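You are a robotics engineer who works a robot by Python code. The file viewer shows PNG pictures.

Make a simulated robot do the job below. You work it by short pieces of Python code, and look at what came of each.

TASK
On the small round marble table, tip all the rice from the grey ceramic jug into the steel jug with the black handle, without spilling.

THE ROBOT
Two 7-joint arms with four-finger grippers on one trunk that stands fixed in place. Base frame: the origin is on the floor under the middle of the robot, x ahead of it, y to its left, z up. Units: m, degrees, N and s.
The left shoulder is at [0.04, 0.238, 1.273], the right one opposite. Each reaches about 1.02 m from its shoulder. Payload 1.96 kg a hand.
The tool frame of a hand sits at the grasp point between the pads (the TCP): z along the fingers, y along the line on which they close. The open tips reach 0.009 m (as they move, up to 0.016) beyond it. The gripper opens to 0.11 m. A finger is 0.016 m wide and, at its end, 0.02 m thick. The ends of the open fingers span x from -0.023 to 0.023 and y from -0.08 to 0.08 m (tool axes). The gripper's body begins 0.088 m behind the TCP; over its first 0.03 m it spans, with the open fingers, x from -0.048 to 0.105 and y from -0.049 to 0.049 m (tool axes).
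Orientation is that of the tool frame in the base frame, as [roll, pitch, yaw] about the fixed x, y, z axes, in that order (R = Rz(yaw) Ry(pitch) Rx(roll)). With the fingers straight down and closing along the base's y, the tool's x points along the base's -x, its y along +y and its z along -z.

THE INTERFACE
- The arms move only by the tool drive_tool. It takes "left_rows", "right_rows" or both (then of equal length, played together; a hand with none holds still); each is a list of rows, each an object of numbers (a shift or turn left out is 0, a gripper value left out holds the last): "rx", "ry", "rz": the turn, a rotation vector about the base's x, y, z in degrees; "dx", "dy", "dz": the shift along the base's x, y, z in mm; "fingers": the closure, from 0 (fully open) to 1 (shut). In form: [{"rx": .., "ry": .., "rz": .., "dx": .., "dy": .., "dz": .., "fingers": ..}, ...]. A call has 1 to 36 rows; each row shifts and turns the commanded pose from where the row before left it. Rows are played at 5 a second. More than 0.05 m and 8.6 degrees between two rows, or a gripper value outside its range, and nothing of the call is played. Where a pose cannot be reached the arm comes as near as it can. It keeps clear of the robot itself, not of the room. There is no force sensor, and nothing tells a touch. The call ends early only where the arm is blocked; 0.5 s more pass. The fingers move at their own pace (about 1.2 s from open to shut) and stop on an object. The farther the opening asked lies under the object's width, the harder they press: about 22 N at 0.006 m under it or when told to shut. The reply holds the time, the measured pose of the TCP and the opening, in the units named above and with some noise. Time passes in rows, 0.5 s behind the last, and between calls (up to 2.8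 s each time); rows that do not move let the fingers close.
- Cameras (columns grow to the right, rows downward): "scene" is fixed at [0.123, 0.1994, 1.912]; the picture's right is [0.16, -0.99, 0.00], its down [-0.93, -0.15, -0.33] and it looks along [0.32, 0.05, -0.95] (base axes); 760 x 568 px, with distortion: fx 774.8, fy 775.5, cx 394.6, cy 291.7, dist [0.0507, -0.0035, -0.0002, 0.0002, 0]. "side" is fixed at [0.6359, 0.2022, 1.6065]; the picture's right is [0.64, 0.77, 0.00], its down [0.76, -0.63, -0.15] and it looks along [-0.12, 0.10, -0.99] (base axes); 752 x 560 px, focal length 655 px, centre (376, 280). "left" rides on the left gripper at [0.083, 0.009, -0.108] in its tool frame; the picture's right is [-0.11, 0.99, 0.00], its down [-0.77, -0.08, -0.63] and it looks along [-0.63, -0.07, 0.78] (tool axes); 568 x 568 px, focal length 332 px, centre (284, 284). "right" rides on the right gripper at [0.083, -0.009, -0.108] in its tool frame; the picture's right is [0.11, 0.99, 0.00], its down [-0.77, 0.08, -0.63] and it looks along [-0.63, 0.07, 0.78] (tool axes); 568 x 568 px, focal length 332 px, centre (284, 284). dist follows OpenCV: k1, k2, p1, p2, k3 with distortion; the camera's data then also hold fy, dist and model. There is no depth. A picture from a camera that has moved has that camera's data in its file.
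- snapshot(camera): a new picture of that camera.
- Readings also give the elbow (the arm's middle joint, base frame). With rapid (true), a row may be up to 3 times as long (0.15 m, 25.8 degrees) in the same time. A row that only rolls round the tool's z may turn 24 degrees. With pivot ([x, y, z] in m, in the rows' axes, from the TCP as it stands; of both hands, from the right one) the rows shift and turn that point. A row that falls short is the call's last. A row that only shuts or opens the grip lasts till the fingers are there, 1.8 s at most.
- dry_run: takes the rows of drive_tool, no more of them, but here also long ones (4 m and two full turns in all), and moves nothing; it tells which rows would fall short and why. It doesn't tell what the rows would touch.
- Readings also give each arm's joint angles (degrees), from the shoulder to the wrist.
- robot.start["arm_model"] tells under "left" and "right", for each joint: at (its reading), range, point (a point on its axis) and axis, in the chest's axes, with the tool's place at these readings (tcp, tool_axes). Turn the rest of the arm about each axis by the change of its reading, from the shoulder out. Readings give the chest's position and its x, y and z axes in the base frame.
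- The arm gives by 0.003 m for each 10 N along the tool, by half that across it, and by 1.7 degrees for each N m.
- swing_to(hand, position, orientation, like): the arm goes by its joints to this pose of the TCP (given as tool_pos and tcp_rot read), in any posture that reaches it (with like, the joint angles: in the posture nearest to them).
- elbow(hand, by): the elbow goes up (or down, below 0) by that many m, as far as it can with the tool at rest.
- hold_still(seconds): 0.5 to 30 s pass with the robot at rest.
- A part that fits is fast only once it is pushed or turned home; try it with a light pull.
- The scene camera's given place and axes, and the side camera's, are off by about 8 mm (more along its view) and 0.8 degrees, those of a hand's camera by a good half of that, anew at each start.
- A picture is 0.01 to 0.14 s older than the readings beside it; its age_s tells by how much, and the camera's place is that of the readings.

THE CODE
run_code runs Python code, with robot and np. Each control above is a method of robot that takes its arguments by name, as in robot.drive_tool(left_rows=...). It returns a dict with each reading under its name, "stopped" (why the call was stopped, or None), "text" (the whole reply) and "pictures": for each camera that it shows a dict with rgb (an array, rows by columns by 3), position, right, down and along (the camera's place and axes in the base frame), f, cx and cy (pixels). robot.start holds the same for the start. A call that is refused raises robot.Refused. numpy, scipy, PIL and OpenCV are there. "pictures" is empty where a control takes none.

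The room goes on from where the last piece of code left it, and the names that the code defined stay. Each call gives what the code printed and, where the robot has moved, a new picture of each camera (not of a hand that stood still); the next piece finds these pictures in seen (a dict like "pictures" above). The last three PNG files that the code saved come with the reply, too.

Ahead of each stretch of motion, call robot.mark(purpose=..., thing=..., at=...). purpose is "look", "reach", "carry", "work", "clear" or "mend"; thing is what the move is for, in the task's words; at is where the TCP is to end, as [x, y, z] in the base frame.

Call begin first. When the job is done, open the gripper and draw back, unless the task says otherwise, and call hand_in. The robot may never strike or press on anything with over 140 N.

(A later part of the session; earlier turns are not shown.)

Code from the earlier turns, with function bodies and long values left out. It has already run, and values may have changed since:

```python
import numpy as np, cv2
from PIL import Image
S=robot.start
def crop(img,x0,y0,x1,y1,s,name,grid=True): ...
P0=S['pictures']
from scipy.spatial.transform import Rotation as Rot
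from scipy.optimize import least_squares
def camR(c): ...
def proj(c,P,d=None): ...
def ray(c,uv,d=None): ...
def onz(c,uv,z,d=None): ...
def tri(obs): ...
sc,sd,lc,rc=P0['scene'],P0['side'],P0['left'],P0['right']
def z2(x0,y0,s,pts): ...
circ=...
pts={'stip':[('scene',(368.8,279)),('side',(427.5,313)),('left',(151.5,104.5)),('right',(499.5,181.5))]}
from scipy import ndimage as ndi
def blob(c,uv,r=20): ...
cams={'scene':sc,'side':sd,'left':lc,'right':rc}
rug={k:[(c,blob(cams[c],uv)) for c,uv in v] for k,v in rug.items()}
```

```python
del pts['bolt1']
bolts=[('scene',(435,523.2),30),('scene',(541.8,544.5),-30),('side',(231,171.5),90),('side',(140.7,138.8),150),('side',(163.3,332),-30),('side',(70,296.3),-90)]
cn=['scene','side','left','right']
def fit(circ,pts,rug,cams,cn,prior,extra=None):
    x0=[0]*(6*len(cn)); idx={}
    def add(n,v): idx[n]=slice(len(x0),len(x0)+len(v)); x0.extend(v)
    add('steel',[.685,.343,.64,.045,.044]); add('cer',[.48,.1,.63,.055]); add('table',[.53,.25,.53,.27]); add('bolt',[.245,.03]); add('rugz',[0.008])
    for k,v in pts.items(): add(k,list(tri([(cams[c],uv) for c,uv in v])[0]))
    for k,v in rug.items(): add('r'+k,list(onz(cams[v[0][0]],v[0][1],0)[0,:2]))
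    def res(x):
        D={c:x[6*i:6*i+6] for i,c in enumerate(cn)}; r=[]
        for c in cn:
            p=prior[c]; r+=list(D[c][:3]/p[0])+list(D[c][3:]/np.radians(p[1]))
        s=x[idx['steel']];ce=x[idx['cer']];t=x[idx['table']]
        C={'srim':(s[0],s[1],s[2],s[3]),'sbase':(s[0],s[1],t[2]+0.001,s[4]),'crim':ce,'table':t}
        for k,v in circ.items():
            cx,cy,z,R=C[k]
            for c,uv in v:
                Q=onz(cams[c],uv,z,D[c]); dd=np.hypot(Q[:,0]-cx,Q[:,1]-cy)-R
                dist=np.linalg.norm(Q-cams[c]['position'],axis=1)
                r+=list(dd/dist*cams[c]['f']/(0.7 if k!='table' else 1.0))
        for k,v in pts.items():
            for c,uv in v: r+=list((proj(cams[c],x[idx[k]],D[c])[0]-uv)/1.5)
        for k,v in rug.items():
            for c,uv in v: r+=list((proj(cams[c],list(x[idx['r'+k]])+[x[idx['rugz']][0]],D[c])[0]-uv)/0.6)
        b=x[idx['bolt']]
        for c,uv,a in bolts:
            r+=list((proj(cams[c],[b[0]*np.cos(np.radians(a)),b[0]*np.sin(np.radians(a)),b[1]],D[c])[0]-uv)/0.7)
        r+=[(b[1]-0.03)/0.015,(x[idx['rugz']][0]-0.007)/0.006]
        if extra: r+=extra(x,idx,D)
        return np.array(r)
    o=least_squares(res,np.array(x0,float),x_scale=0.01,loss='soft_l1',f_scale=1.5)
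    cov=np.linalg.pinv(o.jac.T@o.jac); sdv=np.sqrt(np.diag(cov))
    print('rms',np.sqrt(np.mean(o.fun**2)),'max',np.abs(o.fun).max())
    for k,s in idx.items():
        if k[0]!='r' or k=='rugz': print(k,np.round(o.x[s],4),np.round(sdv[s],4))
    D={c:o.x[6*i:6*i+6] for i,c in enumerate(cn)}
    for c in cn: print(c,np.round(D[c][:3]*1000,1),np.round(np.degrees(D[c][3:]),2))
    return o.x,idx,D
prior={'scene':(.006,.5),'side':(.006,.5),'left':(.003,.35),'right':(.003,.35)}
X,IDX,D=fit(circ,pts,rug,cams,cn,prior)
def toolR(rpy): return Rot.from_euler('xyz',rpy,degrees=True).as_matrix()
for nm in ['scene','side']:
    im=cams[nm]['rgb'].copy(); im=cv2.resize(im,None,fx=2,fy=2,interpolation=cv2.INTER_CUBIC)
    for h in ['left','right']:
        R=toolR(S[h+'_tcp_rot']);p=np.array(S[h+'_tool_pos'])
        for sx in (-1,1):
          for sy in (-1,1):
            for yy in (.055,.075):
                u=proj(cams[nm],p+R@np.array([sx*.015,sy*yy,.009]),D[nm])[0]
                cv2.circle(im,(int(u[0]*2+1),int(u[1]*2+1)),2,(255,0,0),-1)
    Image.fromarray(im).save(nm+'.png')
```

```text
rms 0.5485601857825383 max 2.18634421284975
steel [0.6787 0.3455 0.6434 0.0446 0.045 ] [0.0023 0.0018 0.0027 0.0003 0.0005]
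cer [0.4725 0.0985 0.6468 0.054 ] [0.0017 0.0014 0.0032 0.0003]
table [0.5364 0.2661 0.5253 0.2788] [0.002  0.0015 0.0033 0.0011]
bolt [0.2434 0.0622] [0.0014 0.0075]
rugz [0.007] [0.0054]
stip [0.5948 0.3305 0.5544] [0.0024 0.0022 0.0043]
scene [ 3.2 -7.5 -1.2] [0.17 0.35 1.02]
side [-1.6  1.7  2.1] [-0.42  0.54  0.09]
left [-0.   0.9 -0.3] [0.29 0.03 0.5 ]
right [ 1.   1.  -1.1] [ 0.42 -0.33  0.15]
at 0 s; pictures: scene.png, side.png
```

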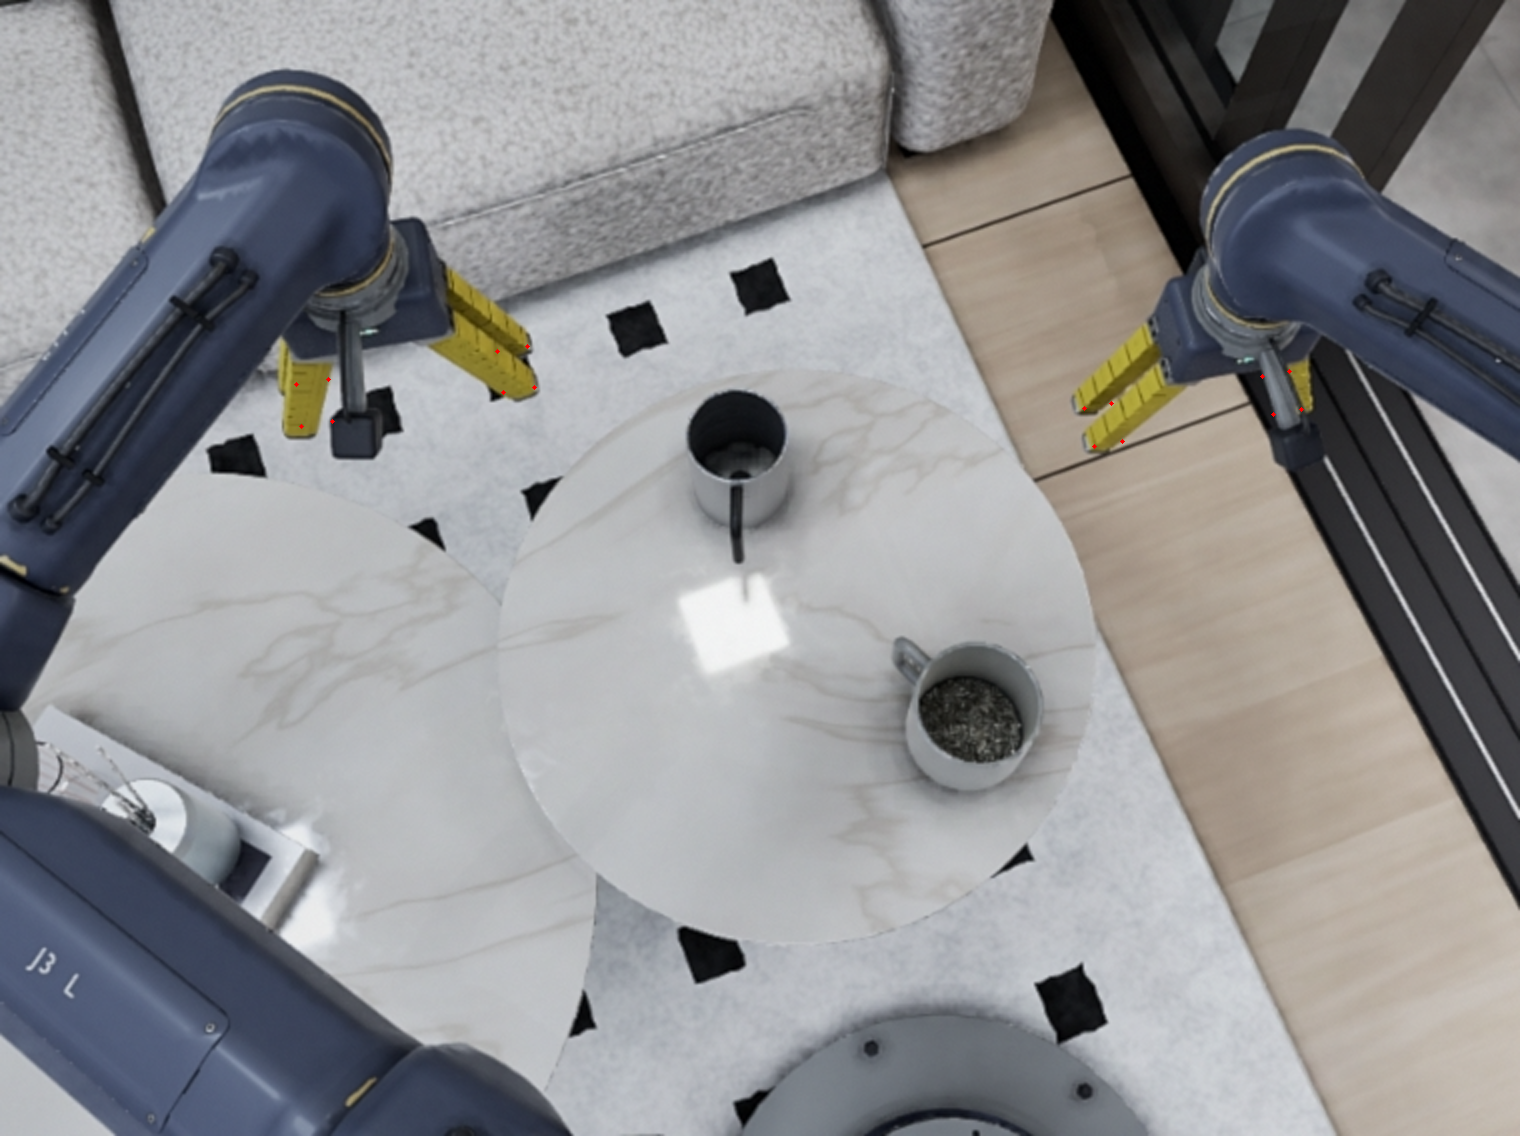

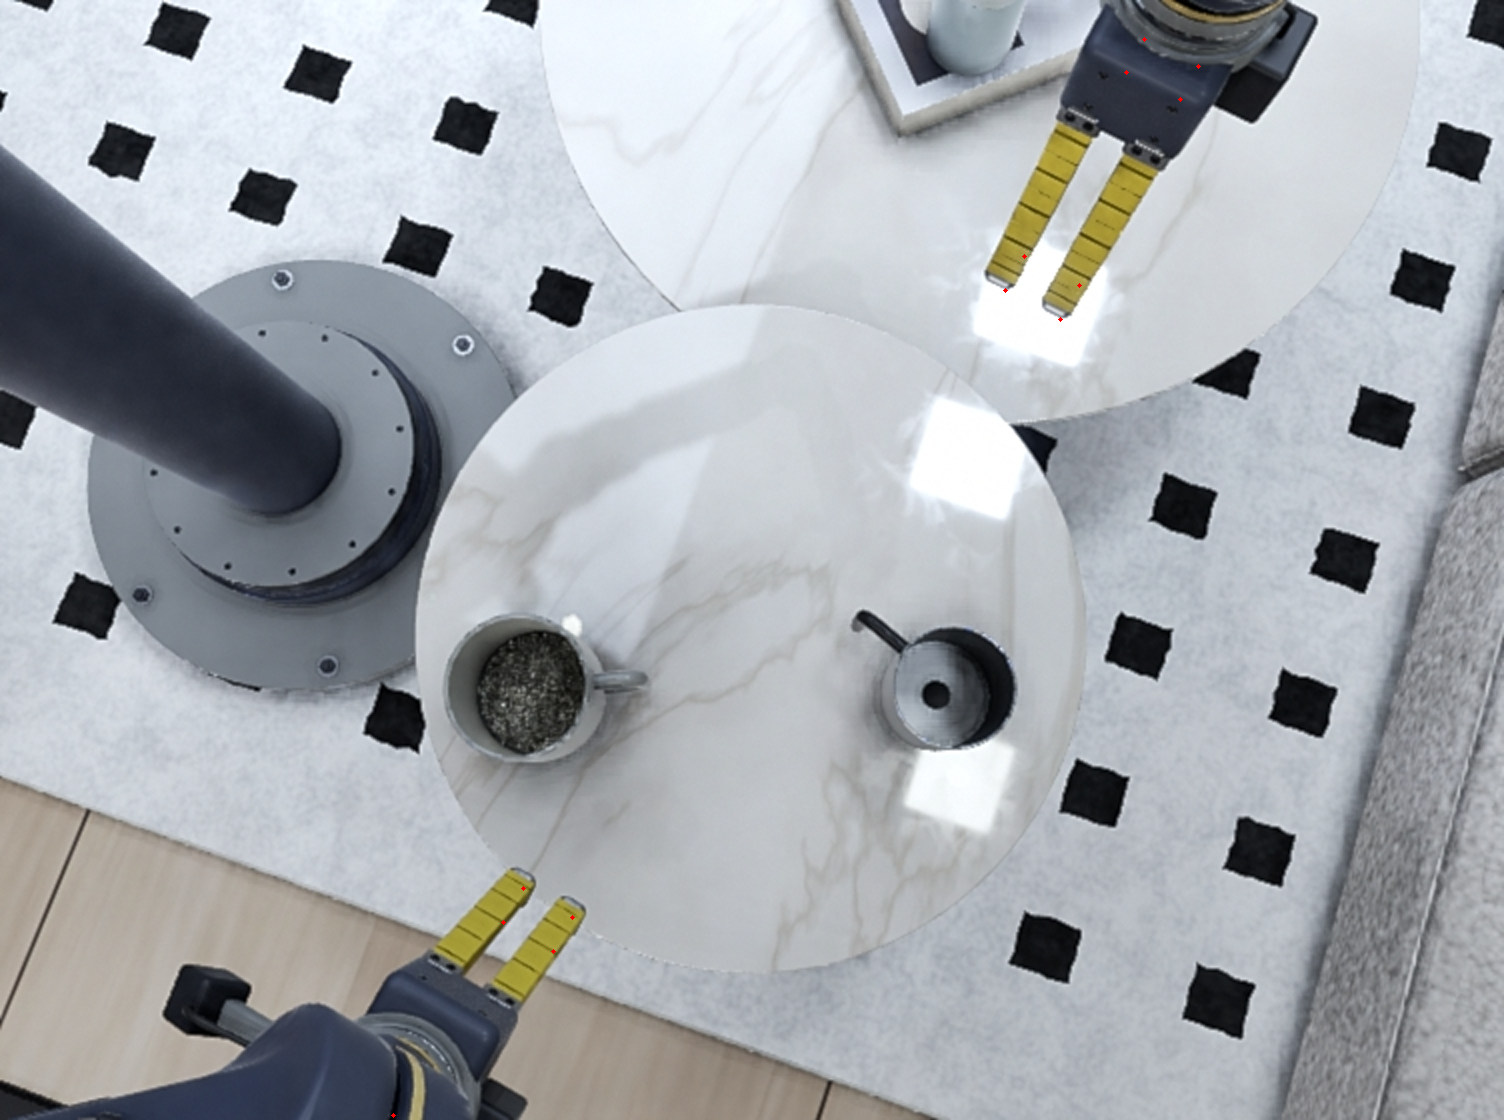

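```python
def to_tool_plane(c,st,h,uv,xp):
    R=toolR(st[h+'_tcp_rot']);p=np.array(st[h+'_tool_pos'])
    o,v=ray(c,uv); o=R.T@(o-p); v=v@R
    t=(xp-o[0])/v[:,0]; return o+t[:,None]*v
im=rc['rgb']
crop(im,0,180,284,568,3,'a.png'); crop(im,370,200,568,568,3,'b.png')
for nm,uv in [('L inner',[(131,205),(140,280),(152,380),(166,472)]),('L outer',[(68,205),(45,290),(25,360),(3,430)]),('R inner',[(455,237),(457,300),(460,400),(463,486)]),('R outer',[(510,245),(530,310),(565,400)])]:
    print(nm,np.round(to_tool_plane(rc,S,'right',uv,0.023),4).tolist())
cer=X[IDX['cer']];steel=X[IDX['steel']];tab=X[IDX['table']]
print('handle dir from side cam', [np.degrees(np.arctan2(*(onz(sd,uv,z,D['side'])[0,:2]-cer[:2])[::-1])) for uv,z in [((322,338.3),.62),((305,338),.625)]])
```

```text
L inner [[0.023, -0.0585, 0.0027], [0.023, -0.0416, -0.0389], [0.023, -0.0292, -0.0696], [0.023, -0.0218, -0.0865]]
L outer [[0.023, -0.0784, -0.0017], [0.023, -0.0625, -0.0458], [0.023, -0.0552, -0.0668], [0.023, -0.0505, -0.0811]]
R inner [[0.023, 0.0642, 0.0024], [0.023, 0.0488, -0.0361], [0.023, 0.0353, -0.0697], [0.023, 0.0286, -0.0867]]
R outer [[0.023, 0.0855, 0.0002], [0.023, 0.0705, -0.0379], [0.023, 0.0604, -0.068]]
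handle dir from side cam [np.float64(55.47603663518852), np.float64(57.55314249559201)]
at 0 s; pictures: a.png, b.png
```

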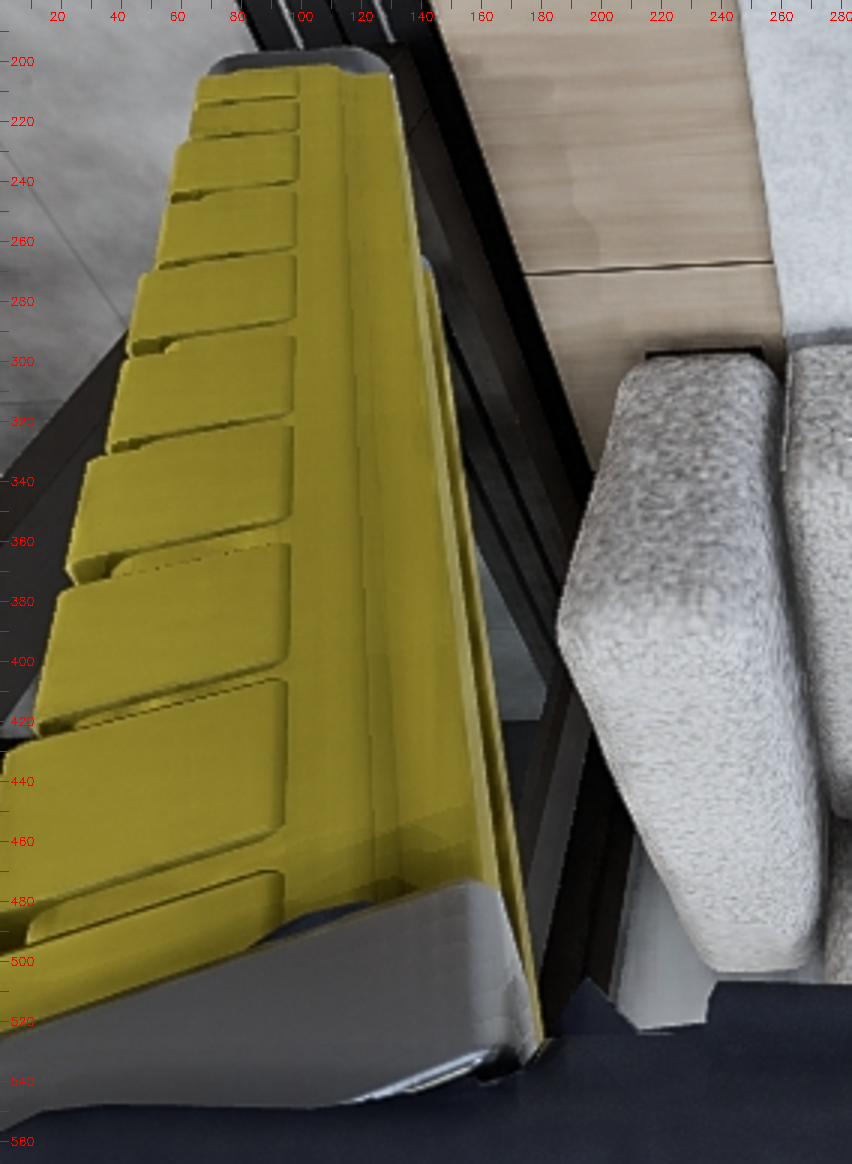

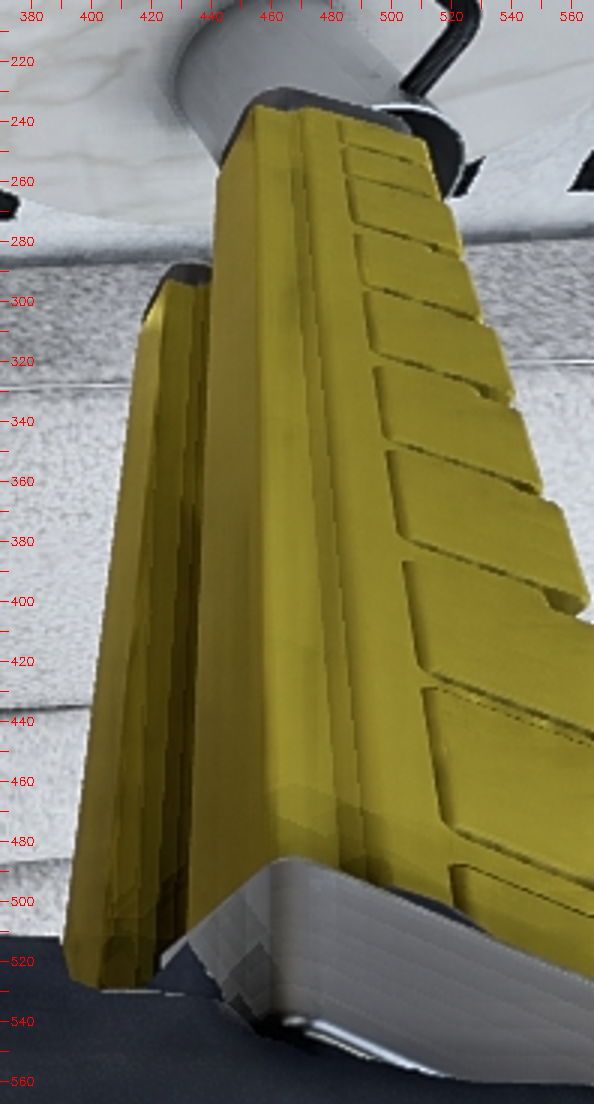

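```python
def overlay(c,d,curves,box,s,name,img=None):
    x0,y0,x1,y1=box
    im=np.array(Image.fromarray((c['rgb'] if img is None else img)[y0:y1,x0:x1]).resize(((x1-x0)*s,(y1-y0)*s),Image.BICUBIC))
    for P,col in curves:
        u=proj(c,P,d); u=((u-[x0,y0]+0.5)*s).astype(np.int32)
        cv2.polylines(im,[u],False,col,1,cv2.LINE_AA)
    Image.fromarray(im).save(name); return im
def circle(c,z,r,n=72):
    a=np.linspace(0,2*np.pi,n); return np.c_[c[0]+r*np.cos(a),c[1]+r*np.sin(a),np.full(n,z)]
def on_handle_plane(c,d,uv,phi):
    e=np.array([np.cos(np.radians(phi)),np.sin(np.radians(phi)),0]); n=np.array([-e[1],e[0],0])
    p,v=ray(c,uv,d); o=np.array([cer[0],cer[1],0]); t=((o-p)@n)/(v@n); Q=p+t[:,None]*v
    return np.c_[(Q-o)@e,Q[:,2]]
cl=z2(370,0,6,[(655,305),(662,380),(665,440),(640,465),(590,450),(545,425),(525,380),(518,325)])
for phi in (54,55.5,57): print(phi,np.round(on_handle_plane(rc,D['right'],cl,phi),4).tolist())
print('scene',np.round(on_handle_plane(sc,D['scene'],z2(430,300,8,[(260,250),(210,200),(170,170),(150,200),(155,245),(190,290),(220,320)]),55.5),4).tolist())
phi=55.5; e=np.array([np.cos(np.radians(phi)),np.sin(np.radians(phi)),0]); n=np.array([-e[1],e[0],0])
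def hpath(rz,off=0): return np.array([[cer[0],cer[1],0]+e*r+np.array([0,0,z])+n*off for r,z in rz])
H=[(.054,.622),(.085,.622),(.094,.613),(.094,.567),(.085,.558),(.054,.558)]
cur=[(circle(cer,cer[2],cer[3]),(255,0,0)),(circle(cer,tab[2]+.003,.056),(0,255,0)),(circle(cer,.57,.052),(255,255,0)),(hpath(H),(255,0,255)),(hpath(H,.006),(0,255,255)),(hpath(H,-.006),(0,255,255))]
overlay(sc,D['scene'],cur,(430,300,540,410),8,'a.png');overlay(sd,D['side'],cur,(210,290,340,400),8,'b.png');overlay(rc,D['right'],cur,(370,0,550,100),6,'c.png');
```

```text
54 [[0.0601, 0.6261], [0.0716, 0.6257], [0.0813, 0.6244], [0.087, 0.6135], [0.0874, 0.593], [0.0856, 0.5737], [0.0783, 0.567], [0.0686, 0.5674]]
55.5 [[0.0613, 0.6221], [0.0732, 0.6209], [0.0832, 0.619], [0.0891, 0.6075], [0.0895, 0.5867], [0.0876, 0.5672], [0.0801, 0.561], [0.07, 0.5622]]
57 [[0.0626, 0.6179], [0.0748, 0.6159], [0.0852, 0.6132], [0.0914, 0.6012], [0.0918, 0.58], [0.0899, 0.5604], [0.082, 0.5547], [0.0716, 0.5567]]
scene [[0.0599, 0.6228], [0.0749, 0.625], [0.0864, 0.6206], [0.0897, 0.5895], [0.0859, 0.5626], [0.0743, 0.5542], [0.0648, 0.5529]]
at 0 s; pictures: a.png, b.png, c.png
```

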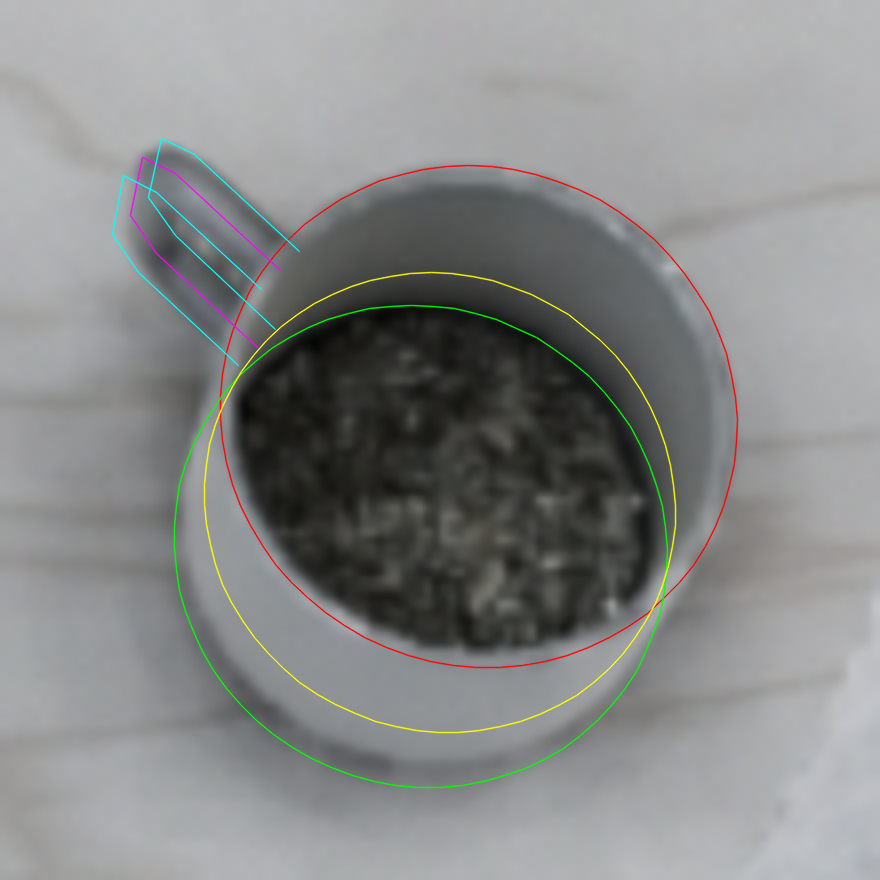

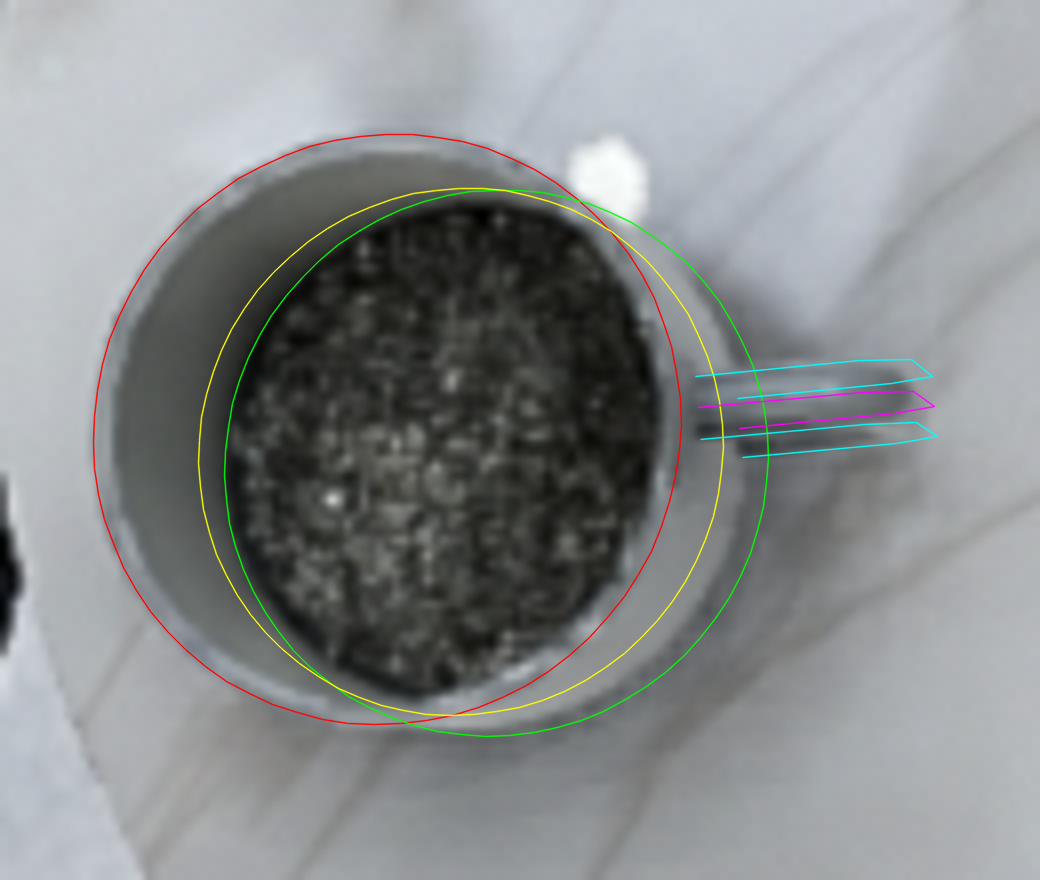

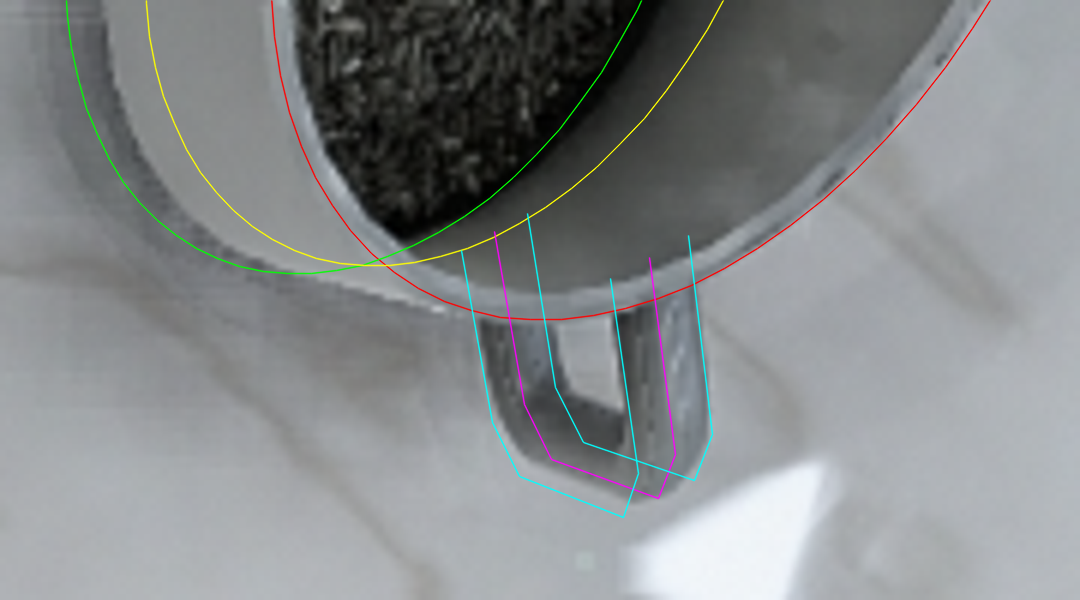

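```python
AM=S['arm_model']; CH=np.array(S['chest position'])
def fk(h,q):
    m=AM[h]; R=np.eye(3); t=np.zeros(3); P=[]
    for i in range(7):
        a=np.array(m['axis'][i]);a=a/np.linalg.norm(a); p=np.array(m['point'][i])
        P.append(R@p+t+CH)
        Ri=Rot.from_rotvec(a*np.radians(q[i]-m['at'][i])).as_matrix()
        t=R@(p-Ri@p)+t; R=R@Ri
    return R@np.array(m['tcp'])+t+CH, R@np.array(m['tool_axes']).T, np.array(P)
def ik(h,p,R,q0,w=2e-4):
    lo,hi=np.array(AM[h]['range']).T
    def f(q):
        a,B,_=fk(h,q); return np.r_[(a-p)*10,Rot.from_matrix(B@R.T).as_rotvec()*2,(q-q0)*w]
    o=least_squares(f,np.clip(q0,lo+.1,hi-.1),bounds=(lo,hi)); return o.x,np.linalg.norm(o.fun[:6])
Z=np.array([0,0,1.])
def hv(a): return np.array([np.cos(np.radians(a)),np.sin(np.radians(a)),0])
def jugR(psi,th):  # jug frame: x pour dir, y left, z axis ; tilted forward by th
    return Rot.from_euler('ZY',[psi,th],degrees=True).as_matrix()
def graspR(al):   # tool axes in jug frame, camera on the jug's side
    a=np.radians(al); z=np.array([np.sin(a),0,-np.cos(a)]); x=np.array([np.cos(a),0,np.sin(a)]); return np.c_[x,np.cross(z,x),z]
HJ=cer[2]-tab[2]
lipJ=np.array([0.052,0,HJ])
for al in (25,35):
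  tcpJ=np.array([-0.085,0,0.595-tab[2]])
  q=np.array(S['left_joint angles'],float)
  Rj=jugR(235.5,0); p=np.array([cer[0],cer[1],tab[2]])+Rj@tcpJ
  qg,er=ik('left',p,Rj@graspR(al),q); print('al',al,'grasp',np.round(p,3),np.round(qg),round(er,4),np.round(fk('left',qg)[2][3],2))
  for psi in (235.5,250,265):
    q=qg.copy()
    for th,back,up in [(0,.15,.06),(30,.08,.06),(55,.03,.04),(70,.018,.025),(90,.015,.015),(110,.012,.012),(135,.01,.012)]:
        Rj=jugR(psi,th); L=np.array([steel[0],steel[1],steel[2]+up])-hv(psi)*back
        p=L+Rj@(tcpJ-lipJ); q,er=ik('left',p,Rj@graspR(al),q); P=fk('left',q)[2]
        print(' ',psi,th,np.round(p,3),np.round(q),round(er,4),'elb',np.round(P[3],2),'wr',np.round(P[5],2),round(np.linalg.norm(P[5]-P[1]),3))
print('vase',tri([(sc,(80,405),D['scene']),(sd,(489,-12),D['side'])]), onz(sd,(450,66),0.45,D['side']),onz(sc,(158,427),0.45,D['scene']))
```

```text
al 25 grasp [0.521 0.169 0.595] [ 34.  23. -56.  61.  95. -88. 104.] 0.0001 [0.29 0.39 0.94]
  235.5 0 [0.841 0.582 0.652] [ 58.  26. -43.  10.  82. -65.  50.] 1.725 elb [0.4  0.41 1.08] wr [0.68 0.55 0.93] 0.789
  235.5 30 [0.806 0.531 0.727] [ 63.  22. -53.  10.  73. -65.  60.] 0.5334 elb [0.42 0.38 1.1 ] wr [0.72 0.49 0.96] 0.789
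  235.5 55 [0.764 0.47  0.766] [ 53.  30. -58.  50.  53. -83. 103.] 0.0002 elb [0.37 0.43 1.05] wr [0.7  0.38 0.96] 0.74
  235.5 70 [0.743 0.439 0.779] [ 48.  31. -60.  66.  38. -94. 121.] 0.0001 elb [0.34 0.44 1.02] wr [0.65 0.31 0.94] 0.698
  235.5 90 [0.717 0.401 0.795] [  42.   28.  -64.   72.   20. -108.  137.] 0.0 elb [0.33 0.42 0.98] wr [0.6  0.23 0.89] 0.676
  235.5 110 [0.687 0.357 0.802] [  38.   22.  -68.   68.    4. -120.  150.] 0.0 elb [0.31 0.37 0.95] wr [0.56 0.17 0.82] 0.69
  235.5 135 [0.65  0.304 0.789] [  35.   10.  -72.   45.  -11. -132.  169.] 0.0001 elb [0.3  0.29 0.92] wr [0.53 0.13 0.71] 0.753
  250 0 [0.777 0.615 0.652] [ 55.  29. -22.  10.  71. -70.  59.] 1.3809 elb [0.38 0.44 1.07] wr [0.65 0.6  0.92] 0.789
  250 30 [0.756 0.557 0.727] [ 61.  23. -34.  10.  58. -72.  73.] 0.303 elb [0.42 0.4  1.1 ] wr [0.71 0.52 0.96] 0.789
  250 55 [0.73  0.487 0.766] [ 45.  26. -35.  53.  42. -98. 112.] 0.0002 elb [0.35 0.41 1.01] wr [0.69 0.38 0.96] 0.734
  250 70 [0.718 0.452 0.779] [  41.   23.  -39.   63.   29. -107.  125.] 0.0 elb [0.33 0.4  0.98] wr [0.66 0.3  0.94] 0.707
  250 90 [0.702 0.408 0.795] [  38.   19.  -46.   64.   13. -117.  138.] 0.0 elb [0.32 0.36 0.95] wr [0.63 0.21 0.89] 0.703
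  250 110 [0.683 0.359 0.802] [  37.   12.  -52.   55.   -1. -126.  150.] 0.0 elb [0.32 0.3  0.93] wr [0.61 0.15 0.82] 0.729
  250 135 [0.662 0.298 0.789] [  41.   -7.  -39.   10.  -37. -125.  172.] 0.0554 elb [0.34 0.16 0.96] wr [0.58 0.1  0.72] 0.789
  265 0 [0.704 0.631 0.652] [ 52.  33. -26.  10.  84. -74.  69.] 0.9497 elb [0.36 0.47 1.06] wr [0.61 0.64 0.9 ] 0.789
  265 30 [0.698 0.569 0.727] [ 60.  26. -40.  10.  68. -79.  89.] 0.023 elb [0.41 0.41 1.09] wr [0.69 0.55 0.95] 0.789
  265 55 [0.692 0.496 0.766] [  46.   29.  -44.   56.   54. -109.  135.] 0.0002 elb [0.35 0.44 1.02] wr [0.68 0.38 0.96] 0.726
  265 70 [0.689 0.459 0.779] [  45.   25.  -48.   59.   45. -120.  147.] 0.0 elb [0.35 0.4  1.  ] wr [0.67 0.3  0.94] 0.718
  265 90 [0.685 0.412 0.795] [  45.   16.  -53.   53.   33. -132.  159.] 0.0 elb [0.36 0.34 0.98] wr [0.67 0.21 0.89] 0.733
  265 110 [0.68  0.359 0.802] [  47.    5.  -61.   33.   22. -137.  169.] 0.0001 elb [0.38 0.25 0.98] wr [0.66 0.13 0.82] 0.773
  265 135 [0.674 0.295 0.789] [  44.   -8.  -50.   10.  -12. -132.  172.] 0.3952 elb [0.36 0.15 0.98] wr [0.61 0.08 0.75] 0.789
al 35 grasp [0.521 0.169 0.595] [ 36.  21. -54.  50. 107. -92.  94.] 0.0001 [0.3  0.37 0.94]
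  235.5 0 [0.841 0.582 0.652] [ 58.  26. -33.  10.  79. -70.  51.] 1.9389 elb [0.4  0.42 1.08] wr [0.68 0.56 0.93] 0.789
  235.5 30 [0.806 0.531 0.727] [ 63.  23. -44.  10.  73. -71.  58.] 0.7291 elb [0.42 0.39 1.1 ] wr [0.72 0.51 0.97] 0.789
  235.5 55 [0.764 0.47  0.766] [ 55.  27. -50.  42.  60. -85.  92.] 0.0002 elb [0.38 0.42 1.06] wr [0.72 0.41 0.98] 0.758
  235.5 70 [0.743 0.439 0.779] [ 48.  30. -53.  64.  46. -94. 112.] 0.0001 elb [0.35 0.44 1.02] wr [0.67 0.33 0.97] 0.705
  235.5 90 [0.717 0.401 0.795] [  41.   29.  -57.   75.   28. -106.  130.] 0.0 elb [0.32 0.43 0.98] wr [0.61 0.25 0.93] 0.667
  235.5 110 [0.687 0.357 0.802] [  37.   23.  -62.   75.   10. -118.  143.] 0.0 elb [0.3  0.39 0.95] wr [0.56 0.18 0.86] 0.667
  235.5 135 [0.65  0.304 0.789] [  33.   14.  -68.   58.   -9. -129.  160.] 0.0001 elb [0.29 0.31 0.92] wr [0.52 0.12 0.75] 0.722
  250 0 [0.777 0.615 0.652] [ 55.  30. -22.  10.  78. -74.  59.] 1.5821 elb [0.38 0.45 1.07] wr [0.64 0.61 0.92] 0.789
  250 30 [0.756 0.557 0.727] [ 61.  25. -33.  10.  68. -76.  70.] 0.4723 elb [0.41 0.41 1.1 ] wr [0.7  0.55 0.97] 0.789
  250 55 [0.73  0.487 0.766] [ 49.  28. -38.  48.  55. -97. 108.] 0.0002 elb [0.36 0.43 1.03] wr [0.7  0.41 0.98] 0.745
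  250 70 [0.718 0.452 0.779] [  44.   27.  -42.   63.   44. -107.  124.] 0.0 elb [0.34 0.42 1.  ] wr [0.67 0.33 0.97] 0.708
  250 90 [0.702 0.408 0.795] [  40.   22.  -47.   68.   28. -118.  138.] 0.0 elb [0.33 0.38 0.97] wr [0.64 0.23 0.93] 0.69
  250 110 [0.683 0.359 0.802] [  38.   15.  -54.   63.   13. -128.  150.] 0.0 elb [0.32 0.33 0.94] wr [0.61 0.15 0.86] 0.706
  250 135 [0.662 0.298 0.789] [  39.    2.  -62.   35.   -2. -135.  168.] 0.0002 elb [0.33 0.23 0.94] wr [0.58 0.09 0.75] 0.77
  265 0 [0.704 0.631 0.652] [ 51.  34. -19.  10.  86. -78.  68.] 1.1342 elb [0.35 0.47 1.06] wr [0.6  0.66 0.9 ] 0.789
  265 30 [0.698 0.569 0.727] [ 60.  28. -32.  10.  72. -83.  84.] 0.1543 elb [0.4  0.43 1.1 ] wr [0.68 0.58 0.96] 0.789
  265 55 [0.692 0.496 0.766] [  46.   30.  -37.   55.   59. -107.  128.] 0.0002 elb [0.34 0.44 1.02] wr [0.69 0.42 0.98] 0.73
  265 70 [0.689 0.459 0.779] [  44.   26.  -41.   61.   50. -118.  142.] 0.0 elb [0.34 0.41 1.  ] wr [0.68 0.33 0.97] 0.712
  265 90 [0.685 0.412 0.795] [  44.   18.  -47.   60.   37. -131.  154.] 0.0 elb [0.35 0.36 0.98] wr [0.67 0.23 0.93] 0.717
  265 110 [0.68  0.359 0.802] [  45.    9.  -54.   46.   25. -139.  165.] 0.0001 elb [0.37 0.28 0.97] wr [0.66 0.14 0.86] 0.751
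  265 135 [0.674 0.295 0.789] [  47.   -8.  -60.   10.    5. -130.  172.] 0.2334 elb [0.37 0.15 0.99] wr [0.63 0.08 0.77] 0.789
vase (array([0.26417732, 0.73897446, 0.64369586]), [0.0056, 0.0056]) [[0.26242239 0.67738747 0.45      ]] [[0.27214144 0.6744166  0.45      ]]
at 0 s; pictures: none, as the robot has not moved
```

```python
def rows_from(poses,start,fing=None):
    rows=[];p0,R0=start
    for i,(p,R) in enumerate(poses):
        d=(p-p0)*1000; rv=Rot.from_matrix(R@R0.T).as_rotvec(degrees=True)
        r=dict(dx=float(d[0]),dy=float(d[1]),dz=float(d[2]),rx=float(rv[0]),ry=float(rv[1]),rz=float(rv[2]))
        if fing is not None and fing[i] is not None: r['fingers']=float(fing[i])
        rows.append(r);p0,R0=p,R
    return rows
cmd=(np.array(S['left_tool_pos']),toolR(S['left_tcp_rot']))
al=43; tcpJ=np.array([-0.084,0,0.604-tab[2]]); RG=graspR(al)
base0=np.array([cer[0],cer[1],tab[2]]); psi0=235.5
def from_base(b,psi,th): Rj=jugR(psi,th); return b+Rj@tcpJ,Rj@RG
def from_lip(back,up,psi,th):
    Rj=jugR(psi,th); L=np.array([steel[0],steel[1],steel[2]+up])-hv(psi)*back
    return L+Rj@(tcpJ-lipJ),Rj@RG
G=from_base(base0,psi0,0)
Rr=toolR(S['right_tcp_rot']);pr=np.array(S['right_tool_pos'])
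rt=[pr+Rr@np.array([sx*.023,y,z]) for sx in (-1,1) for y,z in ((.08,.009),(.05,-.088))]
for psi in (235.5,225,218):
    chain=[(G[0]-G[1][:,2]*.1,G[1]),G,from_base(base0+Z*.04,psi0,0),from_base(base0+[.07,.08,.15],psi0,15),from_lip(-.05,.12,psi,45),from_lip(.015,.07,psi,60),from_lip(.015,.03,psi,75),from_lip(.015,.018,psi,90),from_lip(.012,.012,psi,110),from_lip(.01,.012,psi,125),from_lip(.01,.012,psi,140)]
    q=np.array(S['left_joint angles'],float)
    print('psi',psi)
    for p,R in chain:
        q,er=ik('left',p,R,q);P=fk('left',q)[2]
        print(' ',np.round(p,3),np.round(q),round(er,3),'wr',np.round(P[5],2),round(np.linalg.norm(P[5]-P[1]),3),'to right hand',round(min(np.linalg.norm(P[5]-t) for t in rt),3))
    print(robot.dry_run(left_rows=rows_from(chain,cmd))['text'])
for h in ('left','right'): print(proj(sc,fk(h,S[h+'_joint angles'])[2][5],D['scene']))
```

```text
psi 235.5
  [0.559 0.224 0.677] [  42.   25.  -51.   46.  124. -108.   96.] 0.0 wr [0.65 0.35 0.84] 0.751 to right hand 0.277
  [0.52  0.168 0.604] [ 37.  19. -52.  41. 116. -98.  89.] 0.0 wr [0.61 0.3  0.77] 0.76 to right hand 0.253
  [0.52  0.168 0.644] [  37.   23.  -53.   53.  119. -100.   98.] 0.0 wr [0.61 0.3  0.81] 0.734 to right hand 0.235
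  [0.577 0.229 0.773] [  47.   34.  -57.   74.  117. -106.  117.] 0.0 wr [0.64 0.32 0.97] 0.671 to right hand 0.245
  [0.722 0.408 0.829] [  60.   34.  -60.   55.   94. -102.  103.] 0.0 wr [0.72 0.4  1.06] 0.728 to right hand 0.359
  [0.747 0.444 0.81 ] [ 59.  34. -65.  56.  76. -92. 104.] 0.0 wr [0.71 0.39 1.03] 0.727 to right hand 0.339
  [0.731 0.421 0.794] [ 55.  35. -69.  69.  60. -95. 121.] 0.0 wr [0.66 0.32 0.99] 0.688 to right hand 0.254
  [0.711 0.393 0.797] [  51.   33.  -72.   77.   47. -106.  137.] 0.0 wr [0.62 0.26 0.95] 0.659 to right hand 0.181
  [0.682 0.35  0.798] [  45.   27.  -75.   79.   31. -123.  152.] 0.0 wr [0.56 0.18 0.89] 0.652 to right hand 0.116
  [0.66  0.318 0.791] [  41.   22.  -77.   73.   21. -132.  161.] 0.0 wr [0.53 0.13 0.82] 0.675 to right hand 0.121
  [0.641 0.291 0.776] [  38.   14.  -80.   59.   11. -139.  171.] 0.0 wr [0.51 0.1  0.75] 0.719 to right hand 0.179
every row is in reach
psi 225
  [0.559 0.224 0.677] [  42.   25.  -51.   46.  124. -108.   96.] 0.0 wr [0.65 0.35 0.84] 0.751 to right hand 0.277
  [0.52  0.168 0.604] [ 37.  19. -52.  41. 116. -98.  89.] 0.0 wr [0.61 0.3  0.77] 0.76 to right hand 0.253
  [0.52  0.168 0.644] [  37.   23.  -53.   53.  119. -100.   98.] 0.0 wr [0.61 0.3  0.81] 0.734 to right hand 0.235
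  [0.577 0.229 0.773] [  47.   34.  -57.   74.  117. -106.  117.] 0.0 wr [0.64 0.32 0.97] 0.671 to right hand 0.245
  [0.733 0.4   0.829] [  61.   33.  -61.   53.   93. -101.   91.] 0.0 wr [0.73 0.39 1.06] 0.735 to right hand 0.353
  [0.764 0.43  0.81 ] [ 60.  33. -65.  54.  75. -88.  91.] 0.0 wr [0.72 0.38 1.03] 0.733 to right hand 0.335
  [0.743 0.41  0.794] [ 54.  36. -68.  70.  57. -88. 109.] 0.0 wr [0.66 0.32 0.99] 0.685 to right hand 0.257
  [0.72  0.386 0.797] [ 49.  36. -70.  80.  40. -96. 125.] 0.0 wr [0.6  0.27 0.95] 0.646 to right hand 0.195
  [0.683 0.35  0.798] [  42.   32.  -73.   85.   21. -111.  141.] 0.0 wr [0.53 0.2  0.89] 0.628 to right hand 0.148
  [0.655 0.322 0.791] [  37.   27.  -76.   81.    7. -120.  151.] 0.0 wr [0.5  0.16 0.82] 0.644 to right hand 0.159
  [0.632 0.298 0.776] [  34.   21.  -79.   69.   -4. -127.  161.] 0.0 wr [0.47 0.14 0.75] 0.687 to right hand 0.21
every row is in reach
psi 218
  [0.559 0.224 0.677] [  42.   25.  -51.   46.  124. -108.   96.] 0.0 wr [0.65 0.35 0.84] 0.751 to right hand 0.277
  [0.52  0.168 0.604] [ 37.  19. -52.  41. 116. -98.  89.] 0.0 wr [0.61 0.3  0.77] 0.76 to right hand 0.253
  [0.52  0.168 0.644] [  37.   23.  -53.   53.  119. -100.   98.] 0.0 wr [0.61 0.3  0.81] 0.734 to right hand 0.235
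  [0.577 0.229 0.773] [  47.   34.  -57.   74.  117. -106.  117.] 0.0 wr [0.64 0.32 0.97] 0.671 to right hand 0.245
  [0.739 0.393 0.829] [  62.   31.  -61.   51.   93. -101.   84.] 0.0 wr [0.73 0.39 1.06] 0.739 to right hand 0.349
  [0.773 0.419 0.81 ] [ 60.  32. -64.  52.  75. -86.  83.] 0.0 wr [0.72 0.38 1.03] 0.736 to right hand 0.332
  [0.751 0.402 0.794] [ 53.  36. -67.  70.  55. -84. 101.] 0.0 wr [0.66 0.33 0.99] 0.683 to right hand 0.259
  [0.724 0.381 0.797] [ 48.  37. -68.  82.  37. -90. 117.] 0.0 wr [0.59 0.28 0.95] 0.639 to right hand 0.206
  [0.683 0.349 0.798] [  40.   34.  -71.   88.   14. -102.  134.] 0.0 wr [0.52 0.22 0.89] 0.614 to right hand 0.172
  [0.653 0.325 0.791] [  35.   31.  -75.   85.   -1. -111.  144.] 0.0 wr [0.47 0.19 0.82] 0.627 to right hand 0.186
  [0.626 0.304 0.776] [  31.   25.  -77.   74.  -14. -118.  156.] 0.0 wr [0.45 0.17 0.75] 0.669 to right hand 0.235
every row is in reach
[[151.19571093  85.30056372]]
[[646.47970548 111.58413658]]
at 0 s; pictures: scene, side
```

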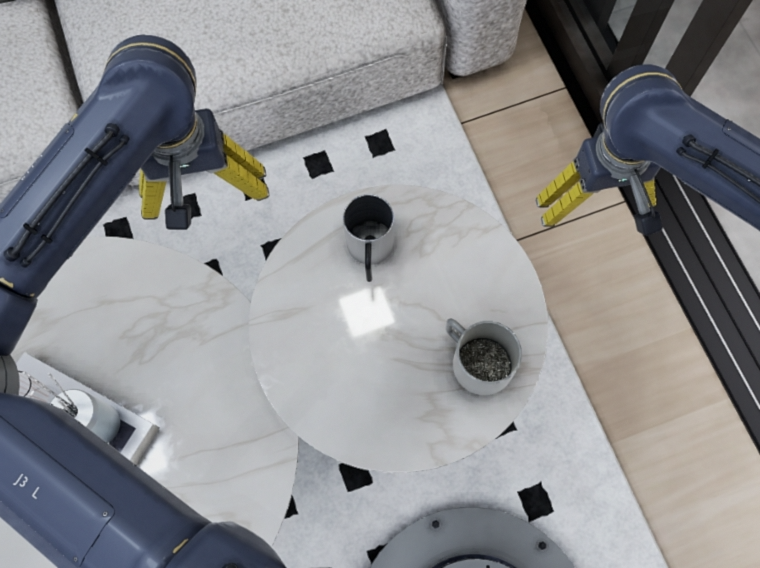

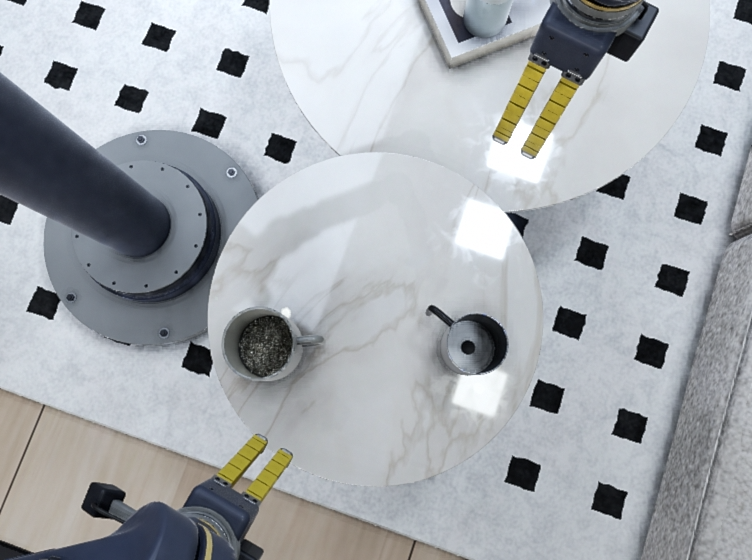

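```python
from scipy.spatial.transform import Slerp
def ease(n): t=np.arange(1,n+1)/n; return t*t*(3-2*t)
def bez(P,s):
    P=[np.array(p,float) for p in P]
    while len(P)>1: P=[(1-s)*a+s*b for a,b in zip(P[:-1],P[1:])]
    return P[0]
def slerp(R0,R1,s): return Rot.from_rotvec(s*Rot.from_matrix(R1@R0.T).as_rotvec()).as_matrix()@R0
def check(rows):
    return max(np.linalg.norm([r['dx'],r['dy'],r['dz']]) for r in rows),max(np.linalg.norm([r['rx'],r['ry'],r['rz']]) for r in rows)
LOG=[]
def go(poses,fing=None):
    global cmd,last
    rows=rows_from(poses,cmd,fing)
    r=robot.drive_tool(left_rows=rows); cmd=poses[-1]; last=r; LOG.append(r)
    print('t',r['t'],'stopped',r['stopped'],'pos',r['left_tool_pos'],'err mm',np.round((np.array(r['left_tool_pos'])-cmd[0])*1000,1),'rot err',np.round(Rot.from_matrix(toolR(r['left_tcp_rot'])@cmd[1].T).as_rotvec(degrees=True),2),'open',r['left_opening'],'q',r['left_joint angles'])
    return r
pre=(G[0]-G[1][:,2]*.085,G[1])
ss=ease(16)
poses=[(bez([cmd[0],pre[0]-pre[1][:,2]*.14,pre[0]],s),slerp(cmd[1],pre[1],min(1,s*1.05))) for s in ss]
fing=[0.55*s for s in ss]
rows=rows_from(poses,cmd,fing); print(check(rows)); dr=robot.dry_run(left_rows=rows)['text']; print(dr)
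if 'every row' in dr:
    robot.mark(purpose='reach',thing='grey ceramic jug',at=[float(v) for v in G[0]])
    r=go(poses,fing); print(r['text'])
```

```text
(np.float64(46.55938998859089), np.float64(5.347915029360526))
every row is in reach
t 3.6 stopped None pos [0.5518, 0.2158, 0.6654] err mm [-1.1  0.3 -0.8] rot err [-0.21  0.23  0.03] open 0.0511 q [41.7, 24.1, -52.1, 45.2, 123.5, -106.3, 94.6]
t: 3.6
left_tool_pos: [0.5518, 0.2158, 0.6654]
left_tcp_rot: [179.9, -43.3, -124.4]
left_opening: 0.0511
left_joint angles: [41.7, 24.1, -52.1, 45.2, 123.5, -106.3, 94.6]
left_elbow: [0.33, 0.3934, 0.9777]
right_tool_pos: [0.6419, -0.0004, 0.9134]
right_tcp_rot: [180.0, -0.1, -159.0]
right_opening: 0.11
right_joint angles: [71.1, 11.2, -78.7, 76.7, 107.5, -113.3, 79.4]
right_elbow: [0.4583, -0.2957, 1.1383]
left joints allow a turn about the tool's z of: [270.0, -80.0]
chest position: [0.0017, 0.0004, 1.2737]
chest axes: [[1.0, 0.0, 0.0], [0.0, 1.0, 0.0], [0.0, 0.0, 1.0]]
at 4 s; pictures: scene, left, side
```

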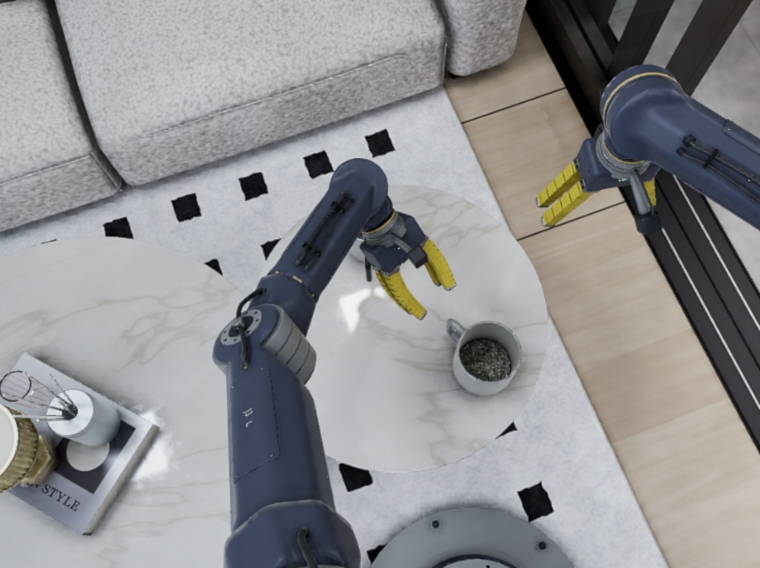

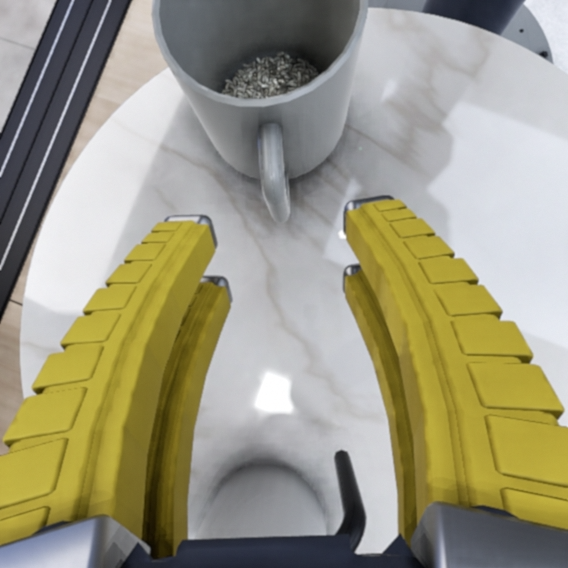

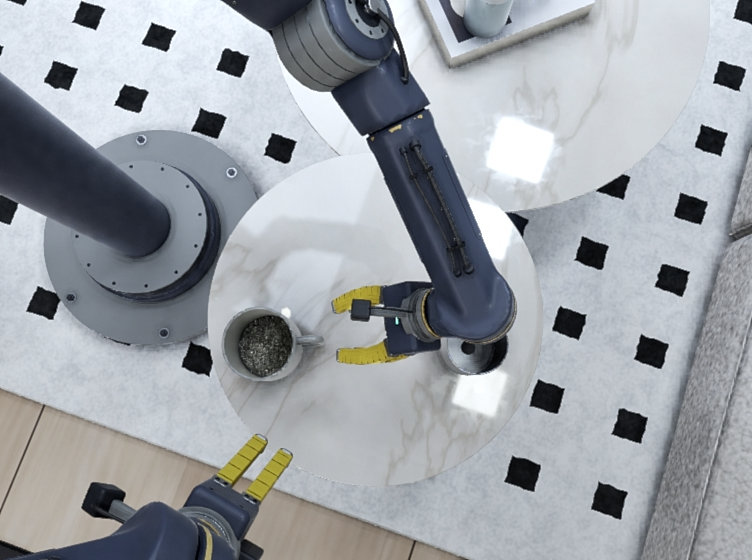

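```python
P1=dict(seen); R1=last
l1=P1['left']; print({k:v for k,v in l1.items() if k!='rgb'})
crop(l1['rgb'],140,0,420,320,3,'a.png'); crop(l1['rgb'],330,180,568,568,3,'b.png'); crop(P1['side']['rgb'],290,270,430,380,7,'c.png')
```

```text
{'position': array([0.5525, 0.2327, 0.8022]), 'right': array([-0.777 ,  0.6253, -0.0728]), 'down': array([ 0.6294,  0.7737, -0.0716]), 'along': array([ 0.0115, -0.1015, -0.9948]), 'f': 332.5, 'cx': 284.0, 'cy': 284.0, 'age_s': 0.036}
at 4 s; pictures: a.png, b.png, c.png
```

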